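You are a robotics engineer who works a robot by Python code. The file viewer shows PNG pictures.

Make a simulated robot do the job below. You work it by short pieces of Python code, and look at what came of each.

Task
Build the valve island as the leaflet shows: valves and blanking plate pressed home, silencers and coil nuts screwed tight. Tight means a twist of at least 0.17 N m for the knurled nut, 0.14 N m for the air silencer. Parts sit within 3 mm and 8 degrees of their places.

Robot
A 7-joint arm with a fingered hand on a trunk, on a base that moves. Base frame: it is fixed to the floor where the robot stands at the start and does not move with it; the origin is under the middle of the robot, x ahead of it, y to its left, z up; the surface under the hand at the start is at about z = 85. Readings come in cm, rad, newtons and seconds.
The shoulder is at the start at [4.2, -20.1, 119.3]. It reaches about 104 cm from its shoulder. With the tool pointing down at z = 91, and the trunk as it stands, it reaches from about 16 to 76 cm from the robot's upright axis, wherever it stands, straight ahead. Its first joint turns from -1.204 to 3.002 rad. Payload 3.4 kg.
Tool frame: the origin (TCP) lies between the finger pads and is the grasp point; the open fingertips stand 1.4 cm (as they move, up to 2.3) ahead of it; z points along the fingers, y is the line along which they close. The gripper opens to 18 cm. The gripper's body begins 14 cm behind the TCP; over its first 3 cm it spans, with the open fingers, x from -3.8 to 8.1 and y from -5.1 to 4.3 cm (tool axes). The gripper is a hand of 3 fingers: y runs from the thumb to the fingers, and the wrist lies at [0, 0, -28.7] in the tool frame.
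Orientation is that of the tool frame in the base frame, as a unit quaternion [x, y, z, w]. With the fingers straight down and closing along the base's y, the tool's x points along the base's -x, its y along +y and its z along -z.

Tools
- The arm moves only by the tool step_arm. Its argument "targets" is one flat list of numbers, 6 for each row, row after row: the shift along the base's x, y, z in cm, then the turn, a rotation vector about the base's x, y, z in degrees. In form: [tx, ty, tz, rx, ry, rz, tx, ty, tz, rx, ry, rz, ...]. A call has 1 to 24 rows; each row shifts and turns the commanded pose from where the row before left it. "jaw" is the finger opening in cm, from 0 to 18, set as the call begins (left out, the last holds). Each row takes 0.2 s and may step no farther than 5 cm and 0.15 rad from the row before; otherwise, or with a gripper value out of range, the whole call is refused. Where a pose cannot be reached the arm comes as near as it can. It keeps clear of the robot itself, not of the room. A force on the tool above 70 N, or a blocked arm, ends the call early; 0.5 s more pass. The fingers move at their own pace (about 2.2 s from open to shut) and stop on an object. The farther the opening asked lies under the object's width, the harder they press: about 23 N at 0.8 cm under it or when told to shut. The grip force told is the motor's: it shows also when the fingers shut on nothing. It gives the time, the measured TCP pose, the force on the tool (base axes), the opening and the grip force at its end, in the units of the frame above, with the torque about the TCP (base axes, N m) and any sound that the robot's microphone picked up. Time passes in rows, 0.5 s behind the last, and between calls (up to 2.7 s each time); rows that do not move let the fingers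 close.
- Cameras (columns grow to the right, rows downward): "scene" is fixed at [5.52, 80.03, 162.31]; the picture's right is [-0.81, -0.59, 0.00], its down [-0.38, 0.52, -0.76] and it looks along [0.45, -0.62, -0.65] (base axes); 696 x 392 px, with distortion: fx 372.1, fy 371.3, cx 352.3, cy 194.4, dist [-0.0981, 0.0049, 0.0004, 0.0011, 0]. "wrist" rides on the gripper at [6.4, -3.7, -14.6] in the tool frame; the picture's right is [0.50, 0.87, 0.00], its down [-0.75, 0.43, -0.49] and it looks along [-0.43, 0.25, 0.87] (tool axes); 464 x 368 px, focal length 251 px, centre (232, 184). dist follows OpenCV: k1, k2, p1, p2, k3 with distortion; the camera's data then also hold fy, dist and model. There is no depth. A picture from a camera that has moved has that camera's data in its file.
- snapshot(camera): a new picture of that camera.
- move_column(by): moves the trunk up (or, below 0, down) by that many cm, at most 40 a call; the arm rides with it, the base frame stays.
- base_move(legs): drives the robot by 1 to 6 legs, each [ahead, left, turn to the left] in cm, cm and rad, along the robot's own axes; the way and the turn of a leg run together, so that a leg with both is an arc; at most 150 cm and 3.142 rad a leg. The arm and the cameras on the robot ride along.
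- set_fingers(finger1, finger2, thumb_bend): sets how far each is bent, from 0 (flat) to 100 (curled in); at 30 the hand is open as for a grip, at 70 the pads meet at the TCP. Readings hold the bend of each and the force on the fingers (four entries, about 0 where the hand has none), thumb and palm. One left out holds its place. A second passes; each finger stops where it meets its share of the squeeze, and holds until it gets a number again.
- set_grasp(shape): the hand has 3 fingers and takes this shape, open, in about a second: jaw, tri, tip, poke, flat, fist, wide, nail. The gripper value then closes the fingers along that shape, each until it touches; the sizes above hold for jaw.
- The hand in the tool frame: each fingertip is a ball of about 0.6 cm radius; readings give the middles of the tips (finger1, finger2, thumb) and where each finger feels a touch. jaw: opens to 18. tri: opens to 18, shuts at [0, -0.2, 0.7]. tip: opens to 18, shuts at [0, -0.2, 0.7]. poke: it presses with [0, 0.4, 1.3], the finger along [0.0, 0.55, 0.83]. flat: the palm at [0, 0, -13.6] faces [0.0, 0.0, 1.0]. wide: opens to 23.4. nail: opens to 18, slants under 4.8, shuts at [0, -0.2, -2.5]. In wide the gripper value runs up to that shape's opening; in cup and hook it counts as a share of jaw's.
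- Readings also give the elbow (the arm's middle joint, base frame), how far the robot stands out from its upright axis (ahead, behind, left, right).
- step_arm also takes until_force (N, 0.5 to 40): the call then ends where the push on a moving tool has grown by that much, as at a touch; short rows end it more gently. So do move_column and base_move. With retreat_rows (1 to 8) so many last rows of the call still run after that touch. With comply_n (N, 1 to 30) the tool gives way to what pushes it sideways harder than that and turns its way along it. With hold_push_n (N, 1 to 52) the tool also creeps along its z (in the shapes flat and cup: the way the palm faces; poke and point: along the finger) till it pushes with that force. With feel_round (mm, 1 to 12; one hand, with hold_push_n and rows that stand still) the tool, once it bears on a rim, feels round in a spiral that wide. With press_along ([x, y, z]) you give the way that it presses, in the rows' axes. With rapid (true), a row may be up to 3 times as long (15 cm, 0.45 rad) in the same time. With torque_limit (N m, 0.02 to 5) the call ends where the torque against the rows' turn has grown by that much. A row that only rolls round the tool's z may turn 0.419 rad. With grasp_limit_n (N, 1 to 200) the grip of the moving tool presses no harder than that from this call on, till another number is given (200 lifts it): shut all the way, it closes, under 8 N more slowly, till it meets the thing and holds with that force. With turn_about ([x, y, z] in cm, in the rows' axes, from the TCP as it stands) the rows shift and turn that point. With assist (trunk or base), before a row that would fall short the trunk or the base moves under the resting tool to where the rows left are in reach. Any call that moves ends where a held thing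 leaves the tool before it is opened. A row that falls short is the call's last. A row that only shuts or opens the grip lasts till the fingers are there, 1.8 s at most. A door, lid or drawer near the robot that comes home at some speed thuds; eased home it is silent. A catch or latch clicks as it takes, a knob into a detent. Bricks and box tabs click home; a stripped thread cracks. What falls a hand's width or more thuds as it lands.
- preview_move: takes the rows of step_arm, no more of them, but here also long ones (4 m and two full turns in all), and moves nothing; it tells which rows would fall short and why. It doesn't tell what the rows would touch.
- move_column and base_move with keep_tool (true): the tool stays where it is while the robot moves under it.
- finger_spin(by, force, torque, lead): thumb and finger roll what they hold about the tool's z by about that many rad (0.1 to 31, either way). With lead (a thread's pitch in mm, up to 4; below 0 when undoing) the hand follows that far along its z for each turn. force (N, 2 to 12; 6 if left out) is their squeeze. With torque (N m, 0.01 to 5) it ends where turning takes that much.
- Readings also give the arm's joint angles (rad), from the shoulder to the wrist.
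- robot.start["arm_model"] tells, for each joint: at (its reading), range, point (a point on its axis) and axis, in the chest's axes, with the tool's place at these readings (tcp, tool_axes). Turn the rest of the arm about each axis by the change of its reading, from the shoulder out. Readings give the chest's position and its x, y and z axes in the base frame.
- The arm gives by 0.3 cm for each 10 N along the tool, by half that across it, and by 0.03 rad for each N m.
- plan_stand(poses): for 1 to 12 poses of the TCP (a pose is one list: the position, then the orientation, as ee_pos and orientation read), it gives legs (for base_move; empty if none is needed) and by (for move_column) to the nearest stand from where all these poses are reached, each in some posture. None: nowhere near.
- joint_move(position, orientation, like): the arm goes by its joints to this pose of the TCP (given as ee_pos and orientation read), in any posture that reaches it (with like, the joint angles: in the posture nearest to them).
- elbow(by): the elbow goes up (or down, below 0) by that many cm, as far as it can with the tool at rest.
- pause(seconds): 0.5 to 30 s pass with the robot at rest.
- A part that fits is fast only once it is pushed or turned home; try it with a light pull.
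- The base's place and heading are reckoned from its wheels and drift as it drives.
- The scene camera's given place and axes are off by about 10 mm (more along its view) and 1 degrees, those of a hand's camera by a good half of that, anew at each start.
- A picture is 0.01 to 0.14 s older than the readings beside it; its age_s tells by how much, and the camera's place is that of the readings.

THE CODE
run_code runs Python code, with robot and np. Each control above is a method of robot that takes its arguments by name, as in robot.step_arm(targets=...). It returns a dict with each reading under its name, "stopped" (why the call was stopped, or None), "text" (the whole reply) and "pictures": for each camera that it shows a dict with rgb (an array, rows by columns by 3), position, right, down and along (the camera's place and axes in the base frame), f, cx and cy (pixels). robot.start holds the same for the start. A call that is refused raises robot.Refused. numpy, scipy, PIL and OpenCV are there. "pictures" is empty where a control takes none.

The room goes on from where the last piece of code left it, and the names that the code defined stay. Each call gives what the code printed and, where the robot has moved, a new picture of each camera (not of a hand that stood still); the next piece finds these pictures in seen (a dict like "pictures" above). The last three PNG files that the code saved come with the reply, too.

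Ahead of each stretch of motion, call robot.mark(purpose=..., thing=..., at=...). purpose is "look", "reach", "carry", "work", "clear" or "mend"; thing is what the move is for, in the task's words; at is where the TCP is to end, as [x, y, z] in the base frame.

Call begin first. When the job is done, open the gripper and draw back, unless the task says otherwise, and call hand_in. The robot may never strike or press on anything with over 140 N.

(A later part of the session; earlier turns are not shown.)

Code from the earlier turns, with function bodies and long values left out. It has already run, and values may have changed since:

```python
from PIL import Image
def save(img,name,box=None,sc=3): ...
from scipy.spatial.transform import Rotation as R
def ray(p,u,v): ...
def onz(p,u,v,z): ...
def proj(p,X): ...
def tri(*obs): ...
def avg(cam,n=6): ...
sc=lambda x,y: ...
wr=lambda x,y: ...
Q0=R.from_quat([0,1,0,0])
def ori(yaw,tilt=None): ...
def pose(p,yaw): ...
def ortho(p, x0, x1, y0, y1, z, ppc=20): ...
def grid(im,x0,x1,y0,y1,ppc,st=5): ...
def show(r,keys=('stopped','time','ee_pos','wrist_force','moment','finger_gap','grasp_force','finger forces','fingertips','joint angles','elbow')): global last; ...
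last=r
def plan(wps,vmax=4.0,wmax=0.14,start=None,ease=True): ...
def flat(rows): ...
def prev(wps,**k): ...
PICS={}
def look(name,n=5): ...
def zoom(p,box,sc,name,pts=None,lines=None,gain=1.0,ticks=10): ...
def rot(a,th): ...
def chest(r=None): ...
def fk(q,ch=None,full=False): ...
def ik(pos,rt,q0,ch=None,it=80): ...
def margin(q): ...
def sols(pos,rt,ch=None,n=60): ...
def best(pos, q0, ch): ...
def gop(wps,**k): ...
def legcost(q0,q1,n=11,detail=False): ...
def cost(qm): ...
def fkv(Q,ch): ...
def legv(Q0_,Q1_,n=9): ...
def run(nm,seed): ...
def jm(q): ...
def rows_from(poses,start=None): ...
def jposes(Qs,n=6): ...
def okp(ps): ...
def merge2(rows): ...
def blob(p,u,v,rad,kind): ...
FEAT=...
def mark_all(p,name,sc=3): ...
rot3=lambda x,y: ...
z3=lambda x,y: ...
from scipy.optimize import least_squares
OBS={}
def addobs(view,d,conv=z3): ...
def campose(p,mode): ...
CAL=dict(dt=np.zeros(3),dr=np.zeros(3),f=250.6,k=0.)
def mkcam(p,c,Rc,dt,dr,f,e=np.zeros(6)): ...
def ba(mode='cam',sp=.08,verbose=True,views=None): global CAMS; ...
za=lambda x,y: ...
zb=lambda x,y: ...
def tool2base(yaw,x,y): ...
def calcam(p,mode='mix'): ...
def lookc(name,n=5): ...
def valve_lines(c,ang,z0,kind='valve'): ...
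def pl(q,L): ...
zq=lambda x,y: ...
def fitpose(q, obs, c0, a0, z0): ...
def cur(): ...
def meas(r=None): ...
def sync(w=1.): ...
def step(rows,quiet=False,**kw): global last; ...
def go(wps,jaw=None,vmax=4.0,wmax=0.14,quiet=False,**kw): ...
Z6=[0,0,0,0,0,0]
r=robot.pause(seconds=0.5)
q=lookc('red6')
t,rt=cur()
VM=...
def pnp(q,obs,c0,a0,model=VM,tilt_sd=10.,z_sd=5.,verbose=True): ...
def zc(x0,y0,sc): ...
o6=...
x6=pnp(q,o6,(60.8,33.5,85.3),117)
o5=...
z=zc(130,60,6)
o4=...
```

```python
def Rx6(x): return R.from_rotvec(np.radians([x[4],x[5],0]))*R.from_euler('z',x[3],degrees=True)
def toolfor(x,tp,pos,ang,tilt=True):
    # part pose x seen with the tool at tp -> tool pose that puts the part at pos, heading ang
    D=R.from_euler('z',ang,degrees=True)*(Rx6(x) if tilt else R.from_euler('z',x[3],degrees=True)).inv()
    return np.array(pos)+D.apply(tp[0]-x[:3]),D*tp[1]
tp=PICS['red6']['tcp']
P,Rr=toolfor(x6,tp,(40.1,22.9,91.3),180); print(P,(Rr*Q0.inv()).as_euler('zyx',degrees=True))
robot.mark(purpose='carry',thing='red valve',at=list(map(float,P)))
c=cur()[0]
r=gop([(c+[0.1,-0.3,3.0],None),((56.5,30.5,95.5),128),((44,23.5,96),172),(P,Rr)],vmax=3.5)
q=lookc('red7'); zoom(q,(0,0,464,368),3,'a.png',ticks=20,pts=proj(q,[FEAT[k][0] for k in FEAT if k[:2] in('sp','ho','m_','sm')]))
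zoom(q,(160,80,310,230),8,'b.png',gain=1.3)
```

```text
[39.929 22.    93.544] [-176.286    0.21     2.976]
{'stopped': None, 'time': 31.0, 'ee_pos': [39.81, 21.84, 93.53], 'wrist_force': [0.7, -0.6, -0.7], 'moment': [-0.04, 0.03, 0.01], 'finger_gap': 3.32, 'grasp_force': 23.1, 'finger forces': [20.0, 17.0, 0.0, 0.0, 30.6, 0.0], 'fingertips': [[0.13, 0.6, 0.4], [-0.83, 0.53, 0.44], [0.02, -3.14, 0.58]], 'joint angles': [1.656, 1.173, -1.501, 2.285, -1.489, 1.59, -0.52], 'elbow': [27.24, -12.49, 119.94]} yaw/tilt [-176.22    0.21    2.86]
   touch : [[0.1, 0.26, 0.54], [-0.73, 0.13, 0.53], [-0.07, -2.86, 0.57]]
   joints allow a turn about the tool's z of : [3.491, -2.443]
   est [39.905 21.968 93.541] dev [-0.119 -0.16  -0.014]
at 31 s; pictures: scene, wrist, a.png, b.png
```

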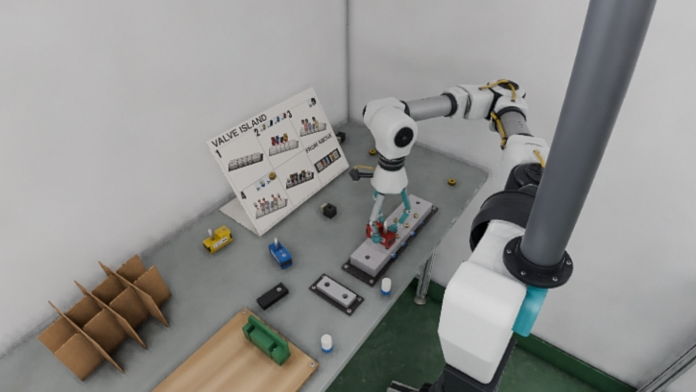

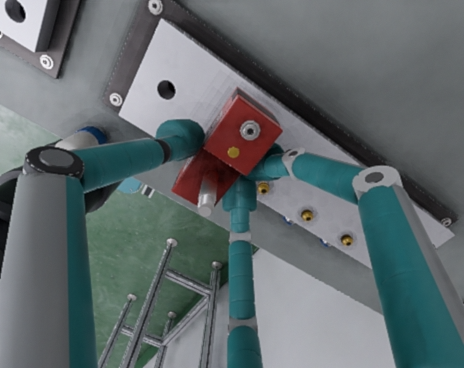

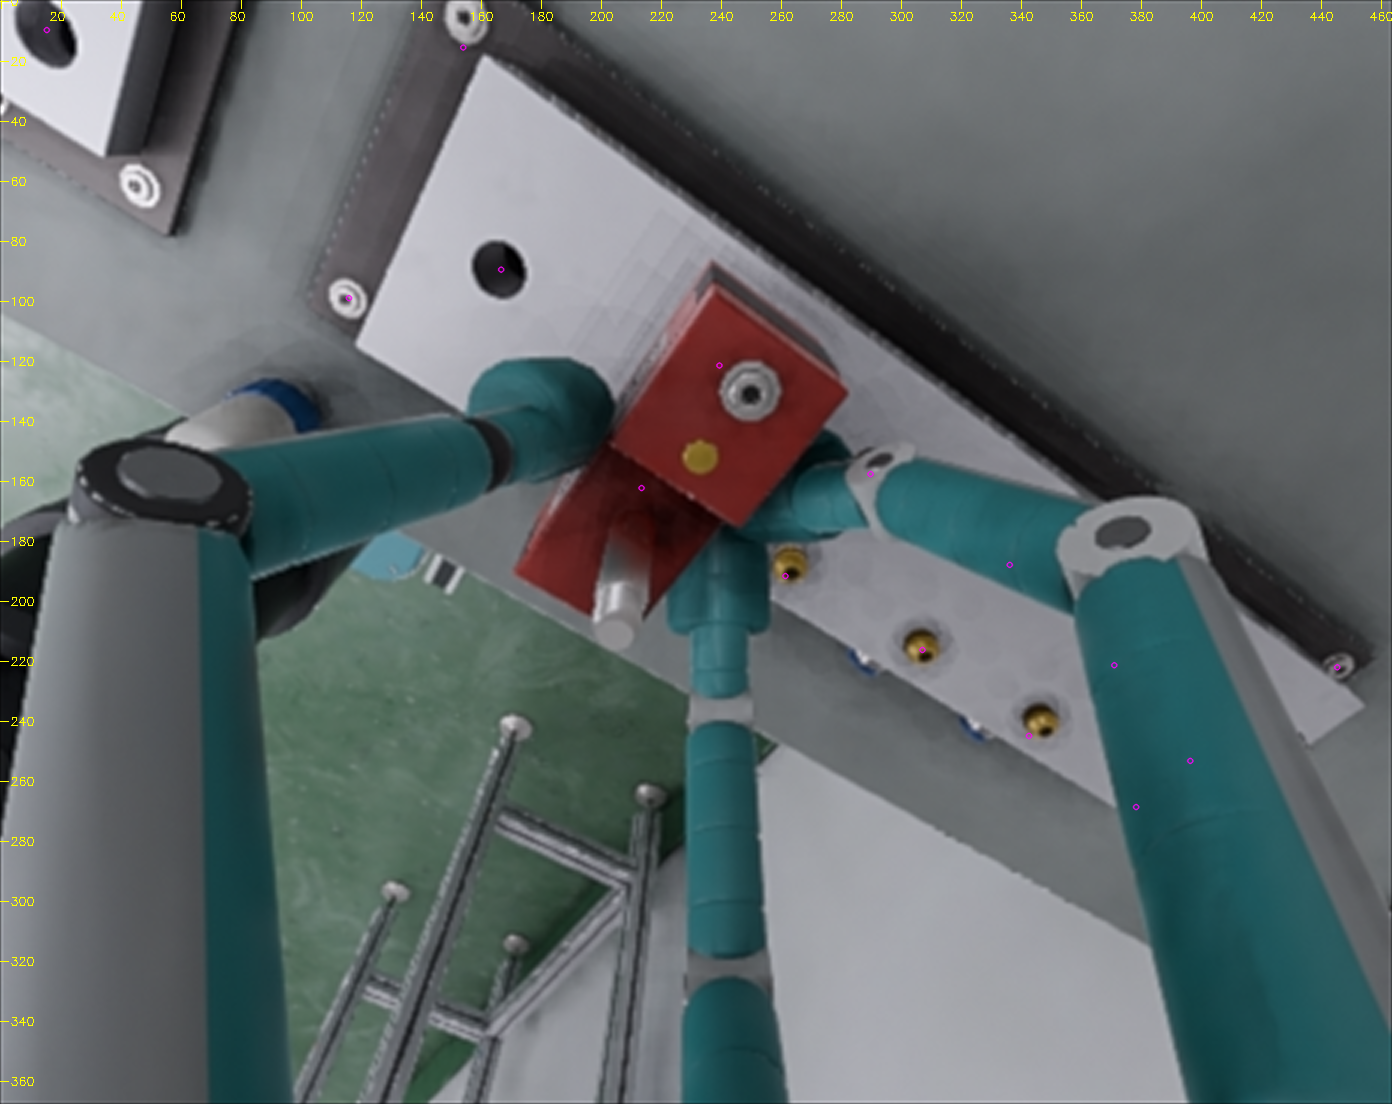

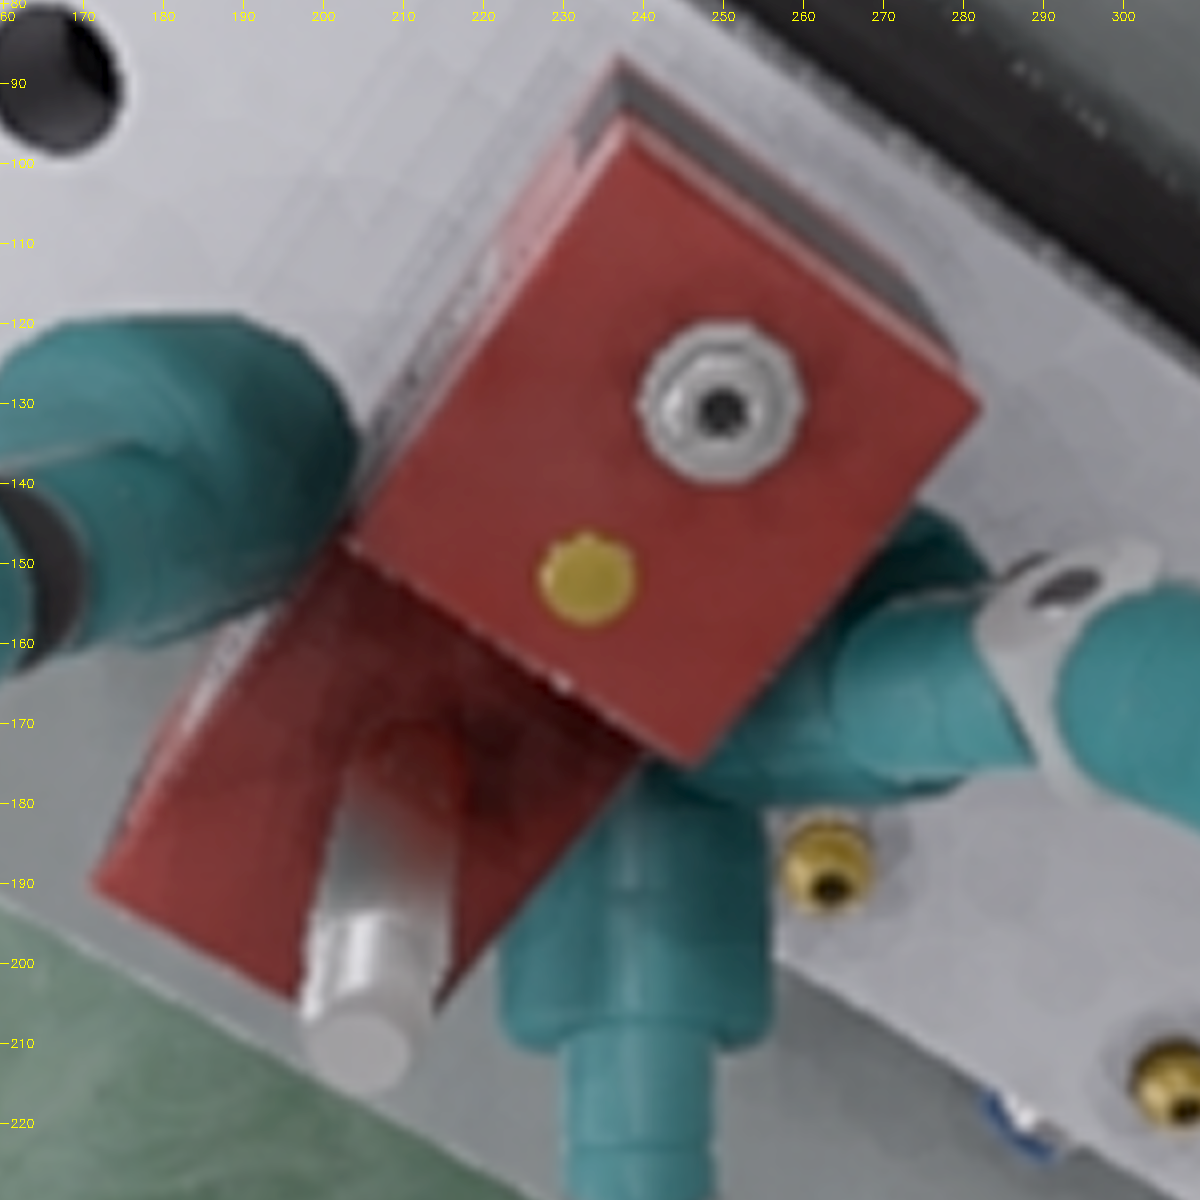

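```python
for nm,X in [('cLB',(44,31,88.85)),('cLF',(36.3,31,88.85)),('cRB',(44,0,88.85))]: FEAT[nm]=(np.array(X,float),0,None)
FEAT['sm_s3']=(np.array([35.6,38.3,85.9]),.55,'white')
addobs('red7',{'holeL':(499,269),'m_s1':(347,299),'m_s3':(1338,665),'sp2a':(789,565),'sp3a':(921,647),'sp4a':(1041,720),'cLB':(483,54),'cLF':(355,344),'cRB':(1364,706)})
addobs('red2',{'cLB':(760,714),'cLF':(832,826)})
addobs('W1',{'cLB':(455,919),'cLF':(368,1048)},rot3)
addobs('W0',{'cRB':(1014,331)}); addobs('hi',{'cRB':(511,50)})
def autoobs(view,names,tol=3):
    q=CAMS[view]; OBS.setdefault(view,{})
    for nm in names:
        X,rad,kind=FEAT[nm]; u,v=proj(q,X)[0]; dist=np.dot(X-q['position'],q['along'])
        b=blob(q,u,v,rad*q['f']/dist,kind)
        if b is not None and np.hypot(*(b-[u,v]))<tol: OBS[view][nm]=tuple(b)
        else: print('miss',view,nm,b,(u,v))
ba('mix',verbose=False)
for v in ('red3b','red4','red6'): CAMS[v]=calcam(PICS[v])
autoobs('red3b',['c1','holeL','sm_h1','sm_h2','sm_s1','sm_s2','sp1a','sp1b','sp2a','sp2b'])
for v in ('red4','red6'): CAMS[v]=calcam(PICS[v])
autoobs('red4',['c1','holeL','sm_h1','sm_h2','sm_s2','m_s1','m_s2','b_btn','b_led','k_btn'])
autoobs('red6',['holeL','sm_h1','m_s1','m_s2','b_btn','b_led','k_btn'])
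ba('mix')
```

```text
skip refine red7 m_s3 [443.676 225.124] (445.67, 221.33666666666664)
mix cost 34.7 dt [-0.471  0.227  0.281] [0.078 0.225 0.312] dr deg [-0.386  0.357 -0.012] [0.111 0.17  0.283] f 250.60577455235335
miss red3b sp1a [348.883 295.625] (np.float64(348.86206242361254), np.float64(291.45015510080805))
miss red6 holeL [398.695 318.253] (np.float64(405.07205219756025), np.float64(317.16901617683135))
miss red6 sm_h1 [259.671 320.105] (np.float64(263.8728802559788), np.float64(319.66028682363435))
miss red6 m_s1 [362.827 325.789] (np.float64(362.3312372398621), np.float64(321.8378167363671))
miss red6 m_s2 [335.909 279.729] (np.float64(333.4713488026756), np.float64(276.35065520733315))
mix cost 38.8 dt [-0.499  0.292  0.206] [0.067 0.218 0.302] dr deg [-0.349  0.332  0.021] [0.1   0.154 0.25 ] f 250.61927832060132
  W1 [-0.005  0.024 -0.04 ] [ 0.013  0.01  -0.06 ] rms 0.33 cLB [ 1.101 -1.09 ]
  red2 [ 0.018 -0.014 -0.011] [-0.032  0.037  0.045] rms 0.14 m_s1 [ 0.665 -0.064]
  hi [-0.054  0.01   0.03 ] [0.034 0.031 0.071] rms 0.29 cRB [-0.663 -0.895]
  W0 [0.238 0.144 0.046] [ 0.047 -0.052  0.042] rms 0.22 sp2b [ 0.133 -0.71 ]
  red1 [ 0.024 -0.066 -0.038] [-0.034  0.021 -0.046] rms 0.12 lX2 [-0.291 -0.143]
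  leaf [-0.001  0.011 -0.027] [-0.006 -0.007  0.052] rms 0.16 lBR [ 0.282 -0.094]
  red7 [ 0.041 -0.043  0.022] [-0.012  0.006 -0.062] rms 0.2 cRB [ 0.183 -0.567]
  red3b [-0.071  0.043  0.033] [ 0.035  0.038 -0.004] rms 0.06 sp2a [-0.161 -0.049]
  red4 [0.017 0.013 0.026] [ 0.024 -0.064  0.013] rms 0.06 m_s1 [ 0.048 -0.168]
  red6 [ 0.02   0.014 -0.026] [-0.016 -0.022 -0.014] rms 0.05 k_btn [-0.017 -0.095]
{'r_btn': [60.14, 24.67, 89.38], 'r_led': [59.3, 25.9, 89.42], 'c1': [60.51, 19.23, 88.35], 'b_btn': [57.49, 41.27, 89.43], 'b_led': [58.93, 40.82, 89.44], 'k_btn': [52.36, 48.57, 87.1], 'sm_h1': [43.9, 40.39, 87.13], 'sm_h2': [38.32, 40.37, 87.12], 'sm_s1': [46.63, 42.37, 85.89], 'sm_s2': [46.66, 38.37, 85.86], 'holeL': [40.12, 28.6, 88.88], 'm_s1': [36.13, 32.38, 86.03], 'sp1b': [41.33, 22.91, 89.3], 'sp2b': [41.21, 17.87, 89.18], 'sp2a': [37.82, 17.94, 89.33], 'sp3a': [37.77, 12.9, 89.27], 'sp3b': [41.38, 12.93, 89.3], 'nutB': [68.91, -15.65, 86.29], 'nutC': [63.31, -18.44, 86.26], 'm_s2': [44.13, 32.44, 86.05], 'm_s3': [44.24, -1.61, 85.96], 'lBL': [70.24, 38.35, 86.03], 'lBR': [70.48, -3.55, 85.86], 'lX1': [77.33, 10.8, 97.87], 'lX2': [77.27, 24.25, 97.82], 'r_stem': [57.95, 27.86, 92.1], 'cLB': [43.94, 30.88, 88.91], 'cLF': [36.38, 30.85, 88.96], 'cRB': [43.97, -0.17, 88.79]}
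at 31 s; pictures: none, as the robot has not moved
```

```python
z=zc(160,80,8)
o7={k:z(*v) for k,v in {'btn':(721,402),'led':(587,580),'stem':(357,1052),'f-':(88,884),'b+':(694,768),'b-':(348,545),'r+':(984,407),'r-':(625,135)}.items()}
q=CAMS['red7']
x7=pnp(q,o7,(40.1,22.9,91.3),180)
VM['rb-']=(-3.7,-1.5,0)
o7['rb-']=z(620,54)
x7=pnp(q,o7,(40.1,22.9,91.3),180)
def mlines(x,L): 
    Rm=Rx6(x); return [(Rm.apply(a)+x[:3],Rm.apply(b)+x[:3]) for a,b in L]
VL=valve_lines((0,0),0,0)
zoom(q,(160,80,310,230),8,'b.png',gain=1.3,lines=pl(q,mlines(x7,VL)))
print(cur()[0],q['position']-campose(PICS['red7'],'mix')[0])
```

```text
pnp [ 40.036  23.155  91.481 178.95    1.456  -0.372] res [-0.1 -0.2  0.2 -0.6 -0.5  0.4  0.2  0.5 -0.9 -0.6  0.3  0.3  0.2 -0.5  0.6  0.7]
pnp [ 39.888  23.099  91.433 178.822   0.866   1.272] res [-0.2 -0.1  0.1 -0.5 -0.3 -0.6 -0.1  1.5 -1.  -0.2  0.5  0.5 -0.3 -0.4  0.7  1.   0.7 -1.1]
[39.905 21.968 93.541] [-0.533  0.175  0.001]
at 31 s; pictures: b.png
```

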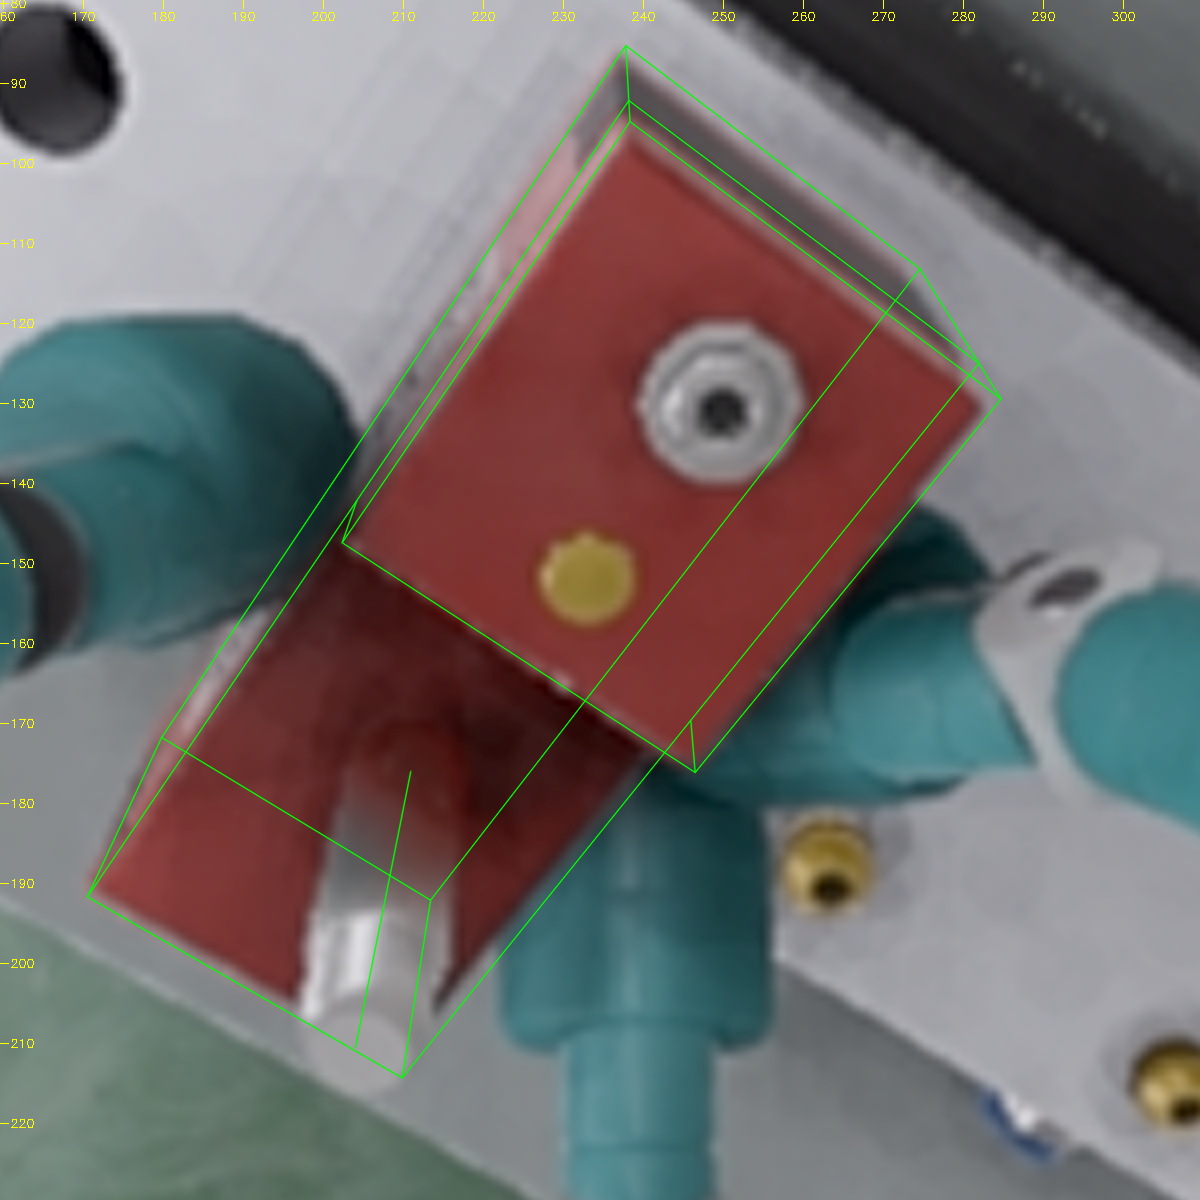

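```python
for v in ('red5',): CAMS[v]=calcam(PICS[v])
oA={k:za(*v) for k,v in {'f+':(303,757),'f-':(86,650),'b+':(449,502),'b-':(229,380),'r+':(601,237),'r-':(361,100),'stem':(266,650),'btn':(437,258),'led':(372,382)}.items()}
oB={k:zb(*v) for k,v in {'f+':(1420,64),'f-':(1535,305),'b+':(1077,400),'b-':(1211,622),'r+':(817,640),'stem':(1429,461),'btn':(963,675),'led':(1084,574),'fb+':(1288,50),'rb+':(733,550)}.items()}
oC={'stem':zq(481,763),'f+':zq(648,808),'r-':zq(690,160),'rb-':zq(798,86),'rb+':zq(1028,250)}
def mk(d):
    bx,bz,lx,lz,sx,sz,L,Wd,H,x0,x1,w,h=d
    return {'btn':(bx,0,bz),'led':(lx,0,lz),'stem':(sx,0,sz),'f+':(L,Wd,H),'f-':(L,-Wd,H),'b+':(x0,w,h),'b-':(x0,-w,h),'r+':(x1,w,h),'r-':(x1,-w,h),'rb-':(-L,-Wd,0),'rb+':(-L,Wd,0),'fb+':(L,Wd,0),'fb-':(L,-Wd,0)}
sets=[('red2',oA,0),('red1',oB,0),('red3b',oC,1),('red4',o4,1),('red5',o5,2),('red6',o6,3),('red7',o7,4)]
d0=np.array([-2.63,3.95,-1.14,3.95,1.25,6.8,3.7,1.5,3,-.35,-3.6,1.42,3.9])
P0=np.array([[58.66,26.85,85.4,124.8,0,0],[60.86,33.5,85.4,117,0,0],[60.9,33.5,85.4,117,0,0],x6,x7])
def res(x):
    M=mk(x[:13]); P=x[13:].reshape(-1,6); out=[]
    for v,o,i in sets: out.append((proj(CAMS[v],Rx6(P[i]).apply([M[k] for k in o])+P[i,:3])-np.array(list(o.values()))).ravel()/.35)
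    out+=[P[:2,4:].ravel()/.1,P[2,4:]/.5,[(P[0,2]-P[1,2])/.03,(P[2,2]-P[1,2])/.05]]
    return np.concatenate(out)
o=least_squares(res,np.r_[d0,P0.ravel()],loss='soft_l1'); print(o.x[:13]); print(o.x[13:].reshape(-1,6)); print(np.sqrt(np.mean(o.fun**2))*.35)
VM.clear(); VM.update(mk(o.x[:13])); x7=o.x[13:].reshape(-1,6)[4]
```

```text
[-2.685  3.872 -1.183  3.907  1.207  6.709  3.661  1.474  2.842 -0.409 -3.655  1.456  3.813]
[[ 58.64   26.864  85.516 124.292  -0.006  -0.019]
 [ 60.827  33.625  85.517 116.723  -0.009  -0.016]
 [ 60.896  33.629  85.533 117.001   0.177  -0.094]
 [ 60.735  33.821  85.603 112.919  -0.61    2.151]
 [ 39.87   23.146  91.525 178.693   1.486   0.863]]
0.3121082156094315
at 31 s; pictures: none, as the robot has not moved
```

```python
tp=cur()
P,Rr=toolfor(x7,tp,(40.15,22.9,90.3),180); print(P,(Rr*Q0.inv()).as_euler('zyx',degrees=True))
robot.mark(purpose='carry',thing='red valve',at=list(map(float,P-[0,0,1.4])))
rows=np.vstack([plan([(P,Rr)],vmax=.5,ease=False),[[0,0,-.2,0,0,0]]*8])
r=step(rows,until_force=6)
print('bottom z',meas()[0][2]-(P[2]-90.3))
q=lookc('red8'); zoom(q,(140,60,330,240),7,'b.png',gain=1.3,lines=pl(q,valve_lines((40.15,22.9),180,88.9)[:4]))
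```

```text
[40.18  21.775 92.346] [-174.934   -0.619    1.481]
{'stopped': "stopped in row 8: the force on the tool changed by as much as was asked; the commanded pose now lies on the row's line, as far along as the tool got", 'time': 33.1, 'ee_pos': [40.18, 21.84, 91.86], 'wrist_force': [-0.3, 0.0, -1.8], 'moment': [-0.03, 0.02, -0.02], 'finger_gap': 3.33, 'grasp_force': 22.6, 'finger forces': [20.1, 16.4, 0.0, 0.0, 30.8, 0.0], 'fingertips': [[0.11, 0.6, 0.47], [-0.83, 0.53, 0.44], [0.02, -3.14, 0.58]], 'joint angles': [1.628, 1.162, -1.517, 2.286, -1.543, 1.578, -0.529], 'elbow': [27.37, -11.74, 119.55]} yaw/tilt [-175.06   -0.38    1.85]
   touch : [[0.09, 0.26, 0.63], [-0.69, 0.2, 0.62], [-0.03, -2.73, 0.63]]
   joints allow a turn about the tool's z of : [3.491, -2.443]
   stopped in row 8 : the force on the tool changed by as much as was asked; the commanded pose now lies on the row's line, as far along as the tool got
   est [40.18 21.84 91.86] dev [-0.     0.065  1.114]
bottom z 89.81383367534352
at 33 s; pictures: scene, wrist, b.png
```

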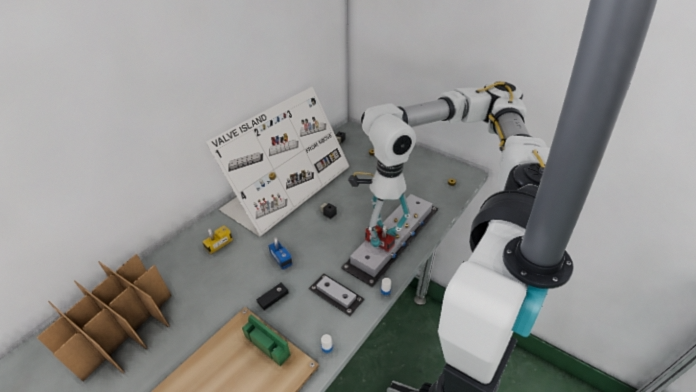

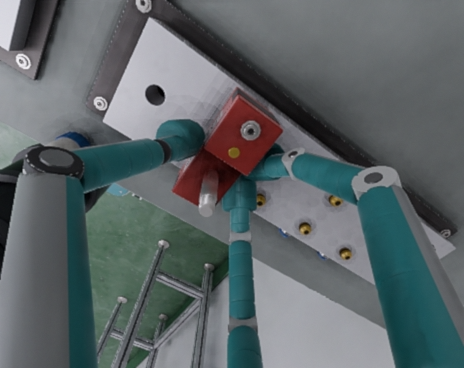

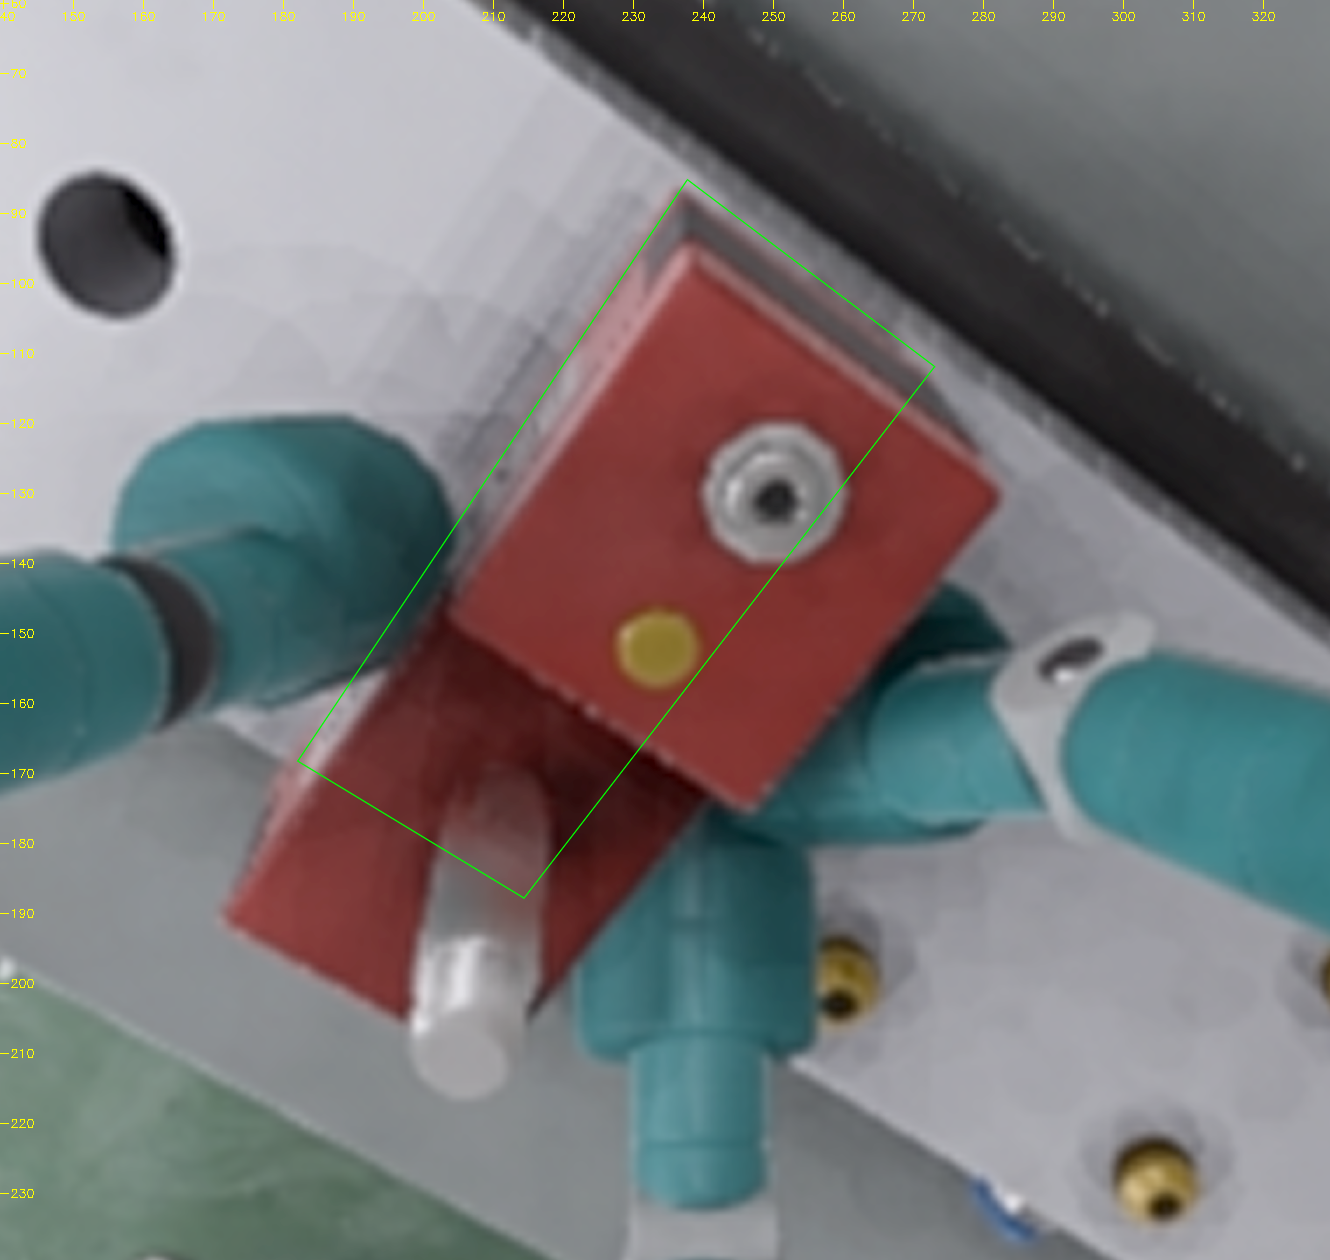

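```python
def reloc(view,names,extra=None,tol=4,verbose=True):
    # refit this view's camera pose on known fixed marks
    p=PICS[view]; q=calcam(p); CAMS[view]=q; OBS[view]={}
    autoobs(view,names,tol)
    if extra: OBS[view].update(extra)
    ns=list(OBS[view]); X=np.array([FEAT[n][0] for n in ns]); uv=np.array([OBS[view][n] for n in ns]); cp=campose(p,'mix')
    f=lambda e:np.r_[(proj(mkcam(p,*cp,CAL['dt'],CAL['dr'],CAL['f'],e),X)-uv).ravel()/.35,e/np.array([.12]*3+[.002]*3)]
    o=least_squares(f,np.zeros(6),loss='soft_l1',f_scale=2); CAMS[view]=mkcam(p,*cp,CAL['dt'],CAL['dr'],CAL['f'],o.x)
    if verbose: print('reloc',o.x[:3],np.degrees(o.x[3:]),dict(zip(ns,(o.fun[:-6]*.35).reshape(-1,2).round(1).tolist())))
    return CAMS[view]
FEAT['sp4a']=(np.array([37.77,7.9,89.28]),.45,'brass');FEAT['sp4b']=(np.array([41.36,7.9,89.28]),.45,'brass');FEAT['sp1a']=(np.array([37.77,22.9,89.28]),.45,'brass')
q=reloc('red8',['holeL','m_s1','sp3a','sp4a'])
z=zc(140,60,7)
o8={k:z(*v) for k,v in {'btn':(774,492),'led':(657,648),'stem':(459,1060),'f-':(221,914),'b+':(751,811),'b-':(448,616),'r+':(1003,495),'r-':(691,256),'rb-':(684,185)}.items()}
x8=pnp(q,o8,(40.1,22.9,89.8),180)
```

```text
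reloc [-0.011 -0.023  0.031] [ 0.008  0.01  -0.019] {'holeL': [0.1, 0.0], 'm_s1': [-0.1, -0.0], 'sp3a': [0.1, 0.0], 'sp4a': [-0.1, -0.0]}
pnp [ 40.213  22.984  89.773 179.828   0.59    0.082] res [-0.  -0.2  0.1 -0.3 -0.2 -0.2  0.1  0.6 -0.6 -0.3 -0.1 -0.   0.5 -0.   0.2  0.7  0.  -0.3]
at 33 s; pictures: none, as the robot has not moved
```

```python
robot.mark(purpose='work',thing='red valve',at=[40.15,21.8,90.95])
r=step([Z6]*6,hold_push_n=22,feel_round=2,press_along=[0,0,-1])
q=lookc('red9'); q=reloc('red9',['holeL','m_s1','sp3a','sp4a']); zoom(q,(140,60,330,240),7,'b.png',gain=1.3,lines=pl(q,valve_lines((40.15,22.9),180,88.9)[:4]),pts=proj(q,Rx6([0,0,0,180,0,0]).apply(list(VM.values()))+[40.15,22.9,88.9]))
```

```text
{'stopped': 'stopped in row 6: it sank and bears again, or is held from two sides; the commanded pose is now the measured one', 'time': 40.0, 'ee_pos': [40.13, 21.63, 90.91], 'wrist_force': [-1.4, 2.0, 0.8], 'moment': [0.02, 0.03, 0.04], 'finger_gap': 3.39, 'grasp_force': 22.7, 'finger forces': [0.0, 0.0, 0.1, 0.0, 25.9, 0.0], 'fingertips': [[0.03, 0.68, 0.41], [-0.66, 0.69, 0.39], [0.01, -3.0, 0.61]], 'joint angles': [1.571, 1.239, -1.499, 2.264, -1.515, 1.497, -0.646], 'elbow': [25.05, -13.41, 118.77]} yaw/tilt [-174.3     0.8     6.73]
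   mean force : [-0.16, -1.79, 6.46]
   touch : [None, None, [0.0, -2.65, 0.59]]
   joints allow a turn about the tool's z of : [3.665, -2.269]
   the tool went since the first touch : [0.02, -0.08, -0.78]
   heard : snap
   stopped in row 6 : it sank and bears again, or is held from two sides; the commanded pose is now the measured one
   est [40.13 21.63 90.91] dev [-0.05 -0.21 -0.95]
miss red9 m_s1 [109.371 103.955] (np.float64(105.32104616052489), np.float64(102.15974448035627))
reloc [0.009 0.05  0.054] [ 0.004  0.004 -0.043] {'holeL': [-0.0, -0.1], 'sp3a': [0.1, 0.1], 'sp4a': [-0.1, -0.0]}
at 40 s; pictures: scene, wrist, b.png
```

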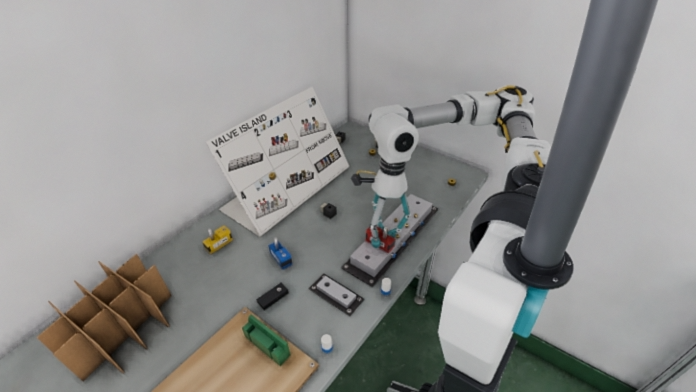

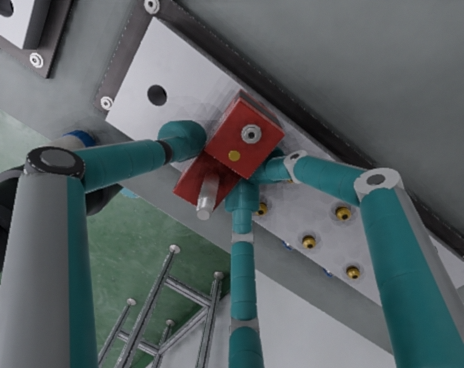

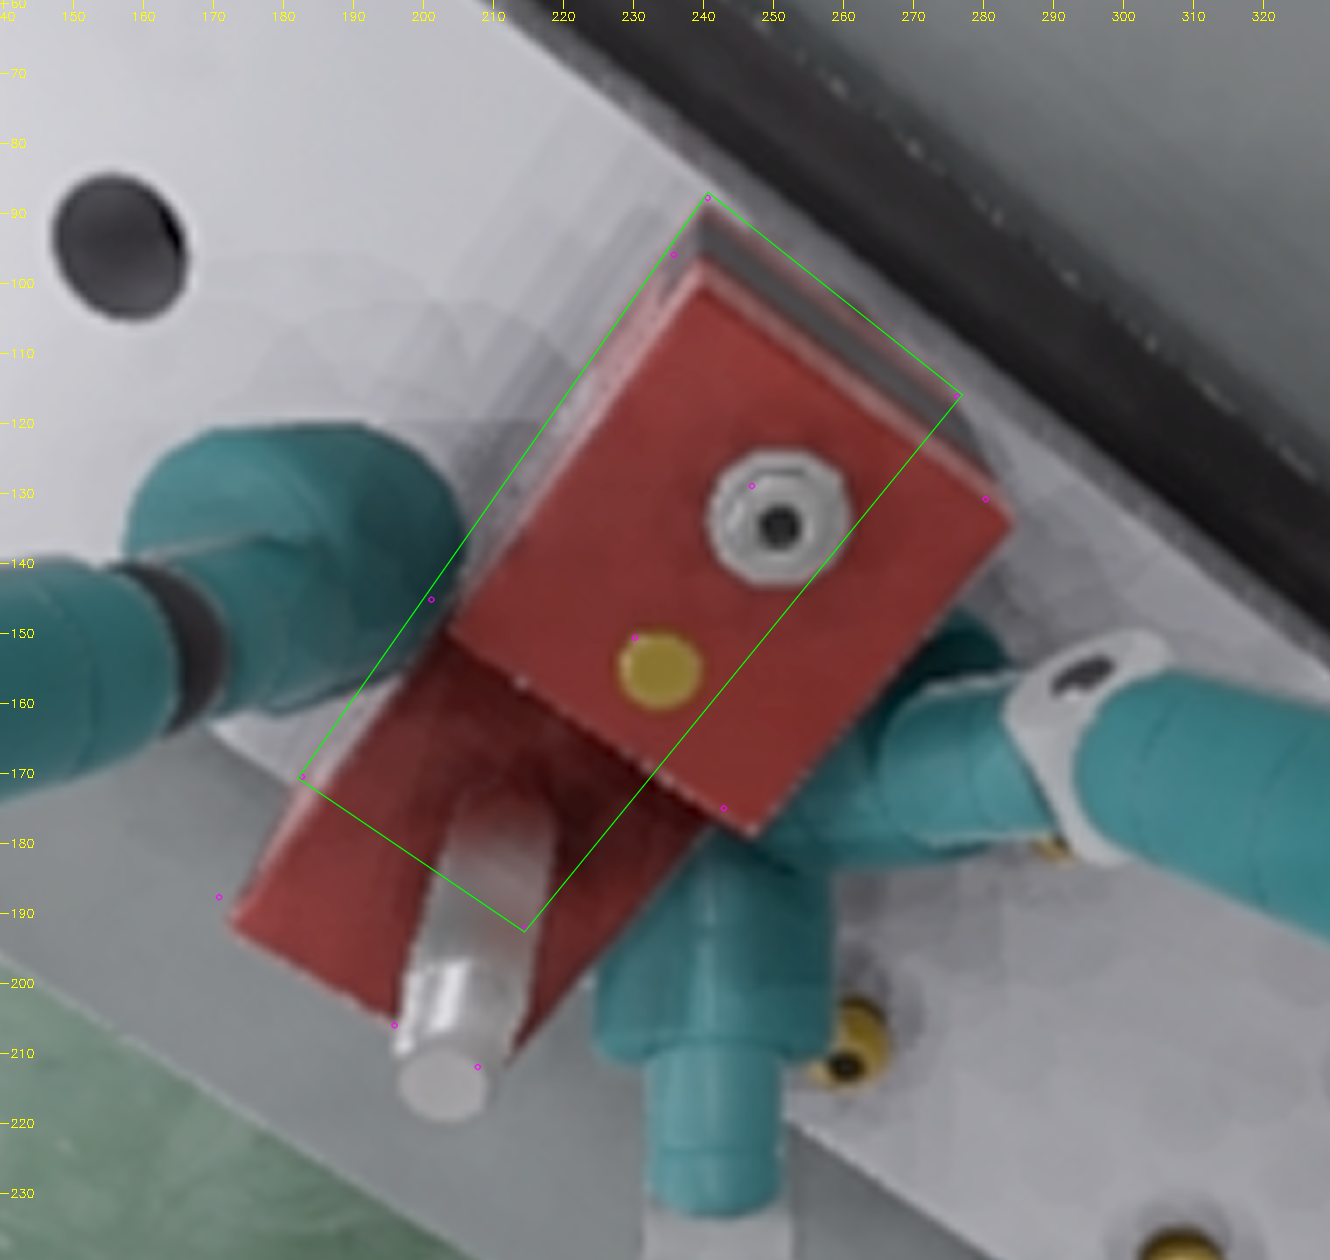

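```python
o9={k:z(*v) for k,v in {'btn':(778,517),'led':(660,670),'stem':(443,1084),'f-':(228,921),'b+':(751,836),'b-':(448,632),'r+':(1016,523),'r-':(702,275),'rb-':(706,203)}.items()}
x9=pnp(q,o9,(40.1,22.9,88.9),180)
```

```text
pnp [ 40.192  22.889  89.217 180.101   3.768  -0.172] res [ 0.3 -0.4  0.1 -0.3 -0.3 -0.4 -0.3  0.8 -0.2 -0.3  0.3  0.1  0.1  0.1 -0.2  1.   0.2 -0.6]
at 40 s; pictures: none, as the robot has not moved
```

```python
c=cur()[0]
r=step([[0,0,0,-1.3,0,0]]*3+[Z6]*7,hold_push_n=26,press_along=[0,0,-1],turn_about=list(map(float,np.array([40.17,22.9,89.1])-c)))
q=lookc('red10'); q=reloc('red10',['holeL','m_s1','sp3a','sp4a']); zoom(q,(140,60,330,240),7,'b.png',gain=1.3,pts=proj(q,Rx6([0,0,0,180,0,0]).apply(list(VM.values()))+[40.15,22.9,88.9]))
```

```text
{'stopped': None, 'time': 42.4, 'ee_pos': [40.18, 21.75, 90.76], 'wrist_force': [-1.0, 1.8, 21.6], 'moment': [0.15, 0.08, 0.01], 'finger_gap': 3.43, 'grasp_force': 23.2, 'finger forces': [0.0, 0.1, 0.1, 0.0, 27.2, 0.1], 'fingertips': [[-0.06, 0.68, 0.25], [-0.66, 0.69, 0.39], [0.01, -3.0, 0.61]], 'joint angles': [1.578, 1.178, -1.508, 2.265, -1.553, 1.55, -0.579], 'elbow': [26.62, -12.4, 118.74]} yaw/tilt [-174.51    0.61    3.18]
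   mean force : [-1.11, 1.99, 22.45]
   touch : [None, None, [-0.03, -2.66, 0.6]]
   joints allow a turn about the tool's z of : [3.491, -2.269]
   est [40.18 21.75 90.76] dev [ 0.05  0.12 -0.15]
reloc [0.043 0.012 0.077] [ 0.156  0.006 -0.074] {'holeL': [0.8, 0.6], 'm_s1': [-1.7, -0.6], 'sp3a': [0.1, -0.1], 'sp4a': [-0.0, -0.0]}
at 42 s; pictures: scene, wrist, b.png
```

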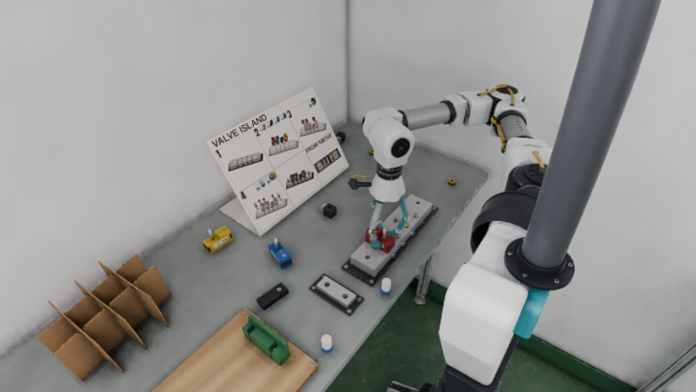

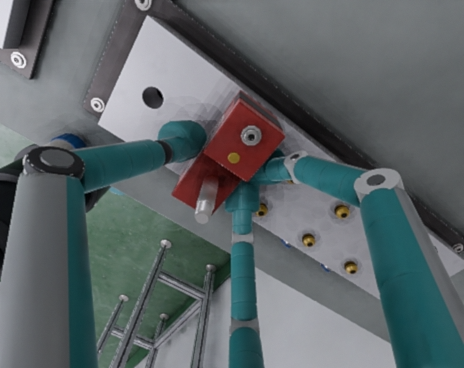

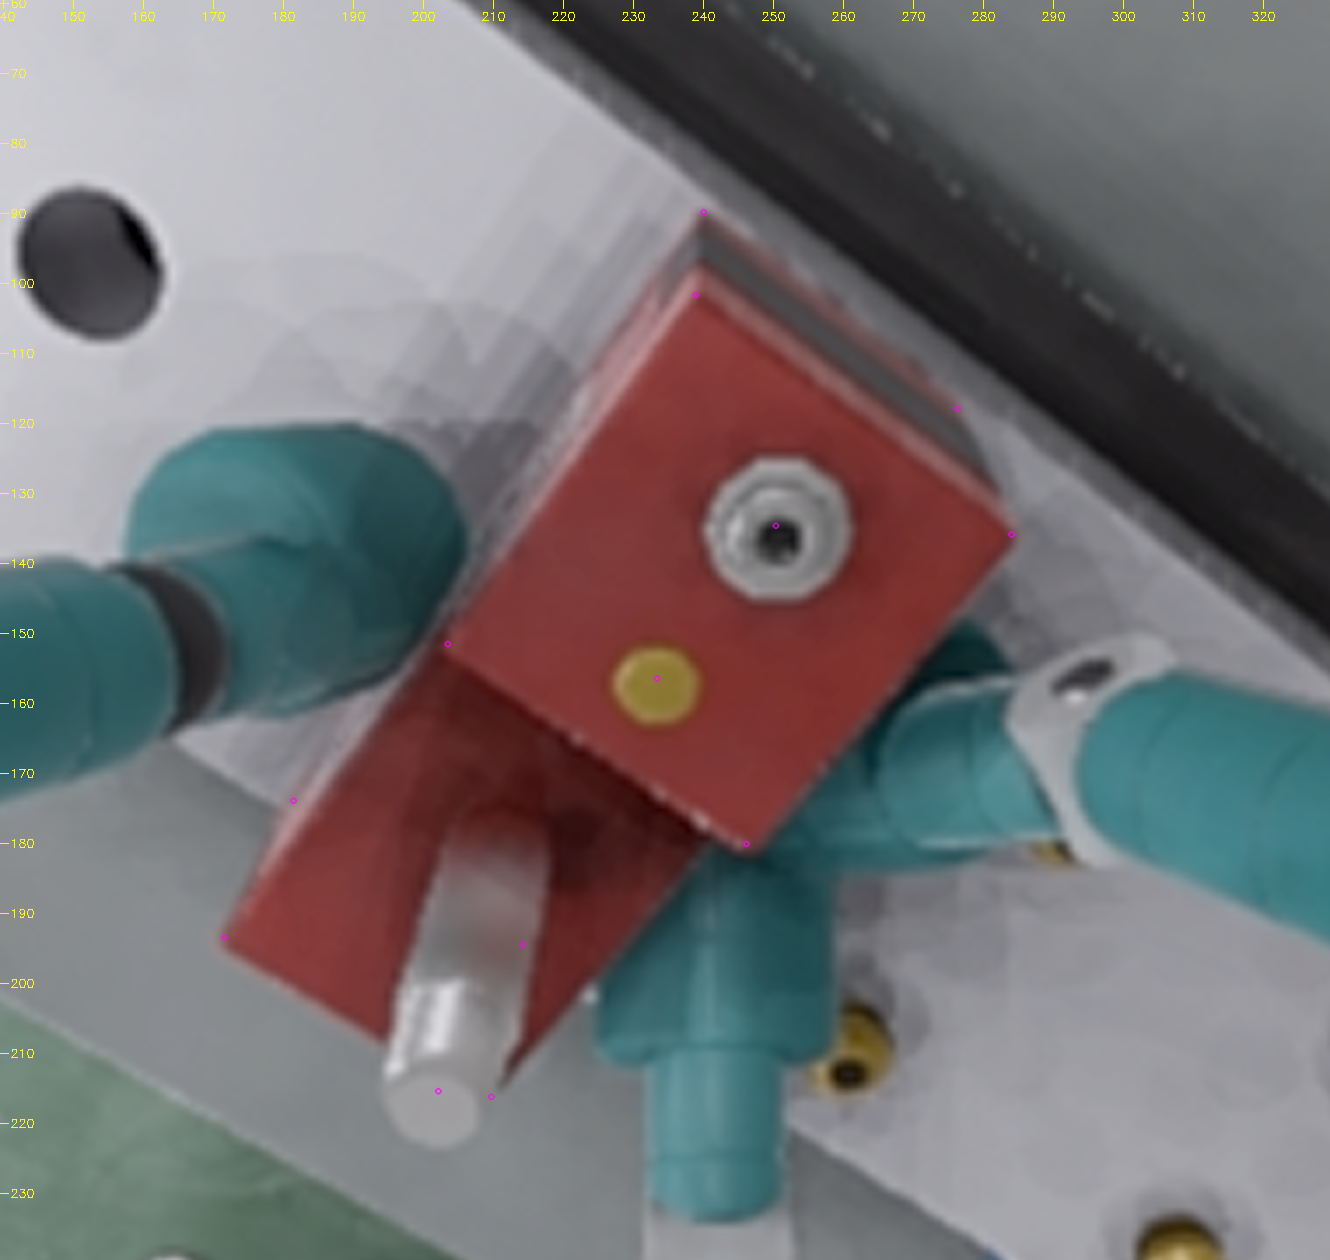

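```python
a=zoom(CAMS['red4'],(95,235,190,300),8,None,gain=1.8);b=zoom(CAMS['red2'],(50,200,145,265),8,None,gain=1.8)
c_=zoom(CAMS['W1'],(325,115,385,165),10,None,gain=1.8)
Image.fromarray(np.hstack([a,b])).save('a.png'); Image.fromarray(c_).save('b.png')
```

```text
at 42 s; pictures: a.png, b.png
```

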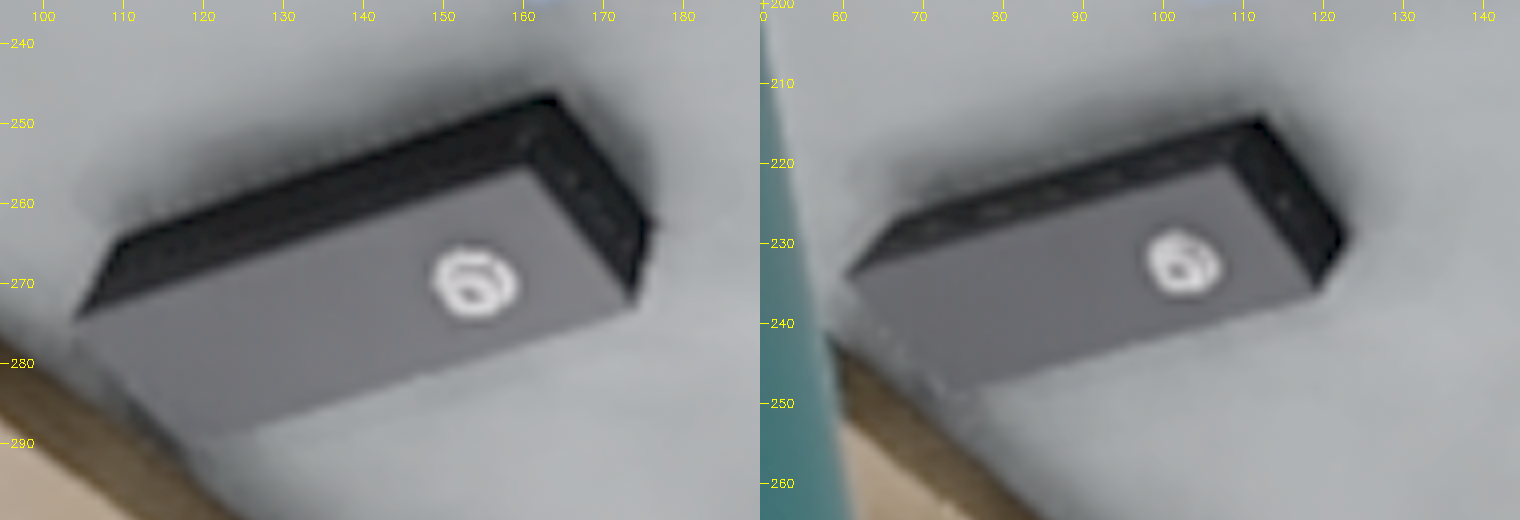

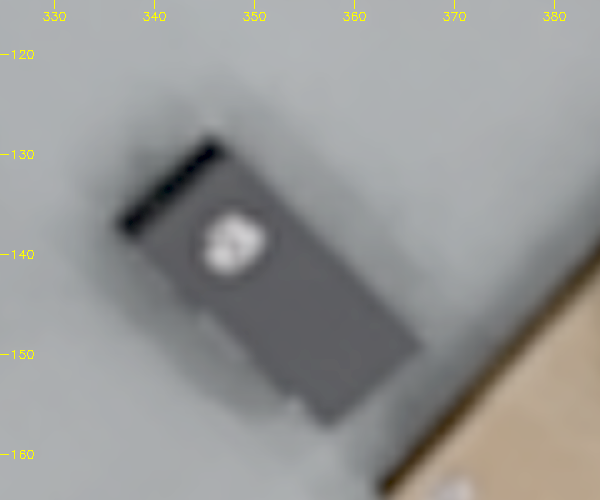

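```python
z4=zc(95,235,8); z2=lambda x,y:zc(50,200,8)(x-760,y); z1=zc(325,115,10)
K={}
for nm,a,b,c_ in [('r-',(523,165),(1222,166),(131,241)),('r+',(636,308),(1322,292),(227,155)),('f-',(75,322),(843,279),(330,429)),('f+',(205,440),(958,392),(424,346)),('btn',(475,283),(1184,262),(234,243))]:
    K[nm],e=tri((CAMS['red4'],*z4(*a)),(CAMS['red2'],*z2(*b)),(CAMS['W1'],*z1(*c_))); print(nm,K[nm],e)
print(tri((CAMS['red4'],*z4(555,91)),(CAMS['red2'],*z2(1263,113)),(CAMS['W1'],*z1(113,222))))
fm=(K['f-']+K['f+'])/2; rm=(K['r-']+K['r+'])/2; d=(fm-rm)[:2]; KA=np.degrees(np.arctan2(d[1],d[0])); KC=(fm+rm)/2; print(np.linalg.norm(d),KA,KC,np.linalg.norm(K['r-']-K['r+']),(K['btn']-KC)[:2]@d/np.linalg.norm(d))
print('board edge',onz(CAMS['W1'],*z1(378,487),85.5),onz(CAMS['W1'],*z1(590,245),85.5))
```

```text
r- [53.507 46.792 86.833] [0.03, 0.06, 0.08]
r+ [50.846 46.997 87.118] [0.03, 0.06, 0.03]
f- [54.629 53.928 86.915] [0.02, 0.02, 0.0]
f+ [51.917 54.174 86.961] [0.04, 0.07, 0.11]
btn [52.317 48.654 86.997] [0.01, 0.02, 0.02]
(array([53.443, 46.821, 85.398]), [0.03, 0.02, 0.02])
7.240052633585178 81.29056263179784 [52.725 50.473 86.957] 2.6843965675918477 -1.8591034982326748
board edge [55.324 57.068 85.5  ] [48.282 56.849 85.5  ]
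at 42 s; pictures: none, as the robot has not moved
```

```python
robot.mark(purpose='clear',thing='red valve',at=[40.2,21.8,98])
r=step([[0,0,.3,0,0,0],[0,0,.3,0,0,0],Z6,Z6],jaw=7); sync(1.)
```

```text
{'stopped': None, 'time': 44.4, 'ee_pos': [40.13, 21.64, 90.22], 'wrist_force': [0.3, -0.6, -0.3], 'moment': [-0.01, -0.02, 0.0], 'finger_gap': 6.99, 'grasp_force': 0.1, 'finger forces': [0.0, 0.0, 0.0, 0.1, 0.0, 0.0], 'fingertips': [[3.47, 2.06, 0.72], [-3.55, 2.1, 0.75], [0.0, -4.1, 0.71]], 'joint angles': [1.573, 1.173, -1.51, 2.272, -1.564, 1.555, -0.564], 'elbow': [27.1, -12.2, 118.38]} yaw/tilt [-174.63    0.7     2.61]
   mean force : [0.17, 0.14, 0.09]
   joints allow a turn about the tool's z of : [3.491, -2.269]
   est [40.13 21.64 90.22] dev [-0.05 -0.11 -1.14]
at 44 s; pictures: scene, wrist
```

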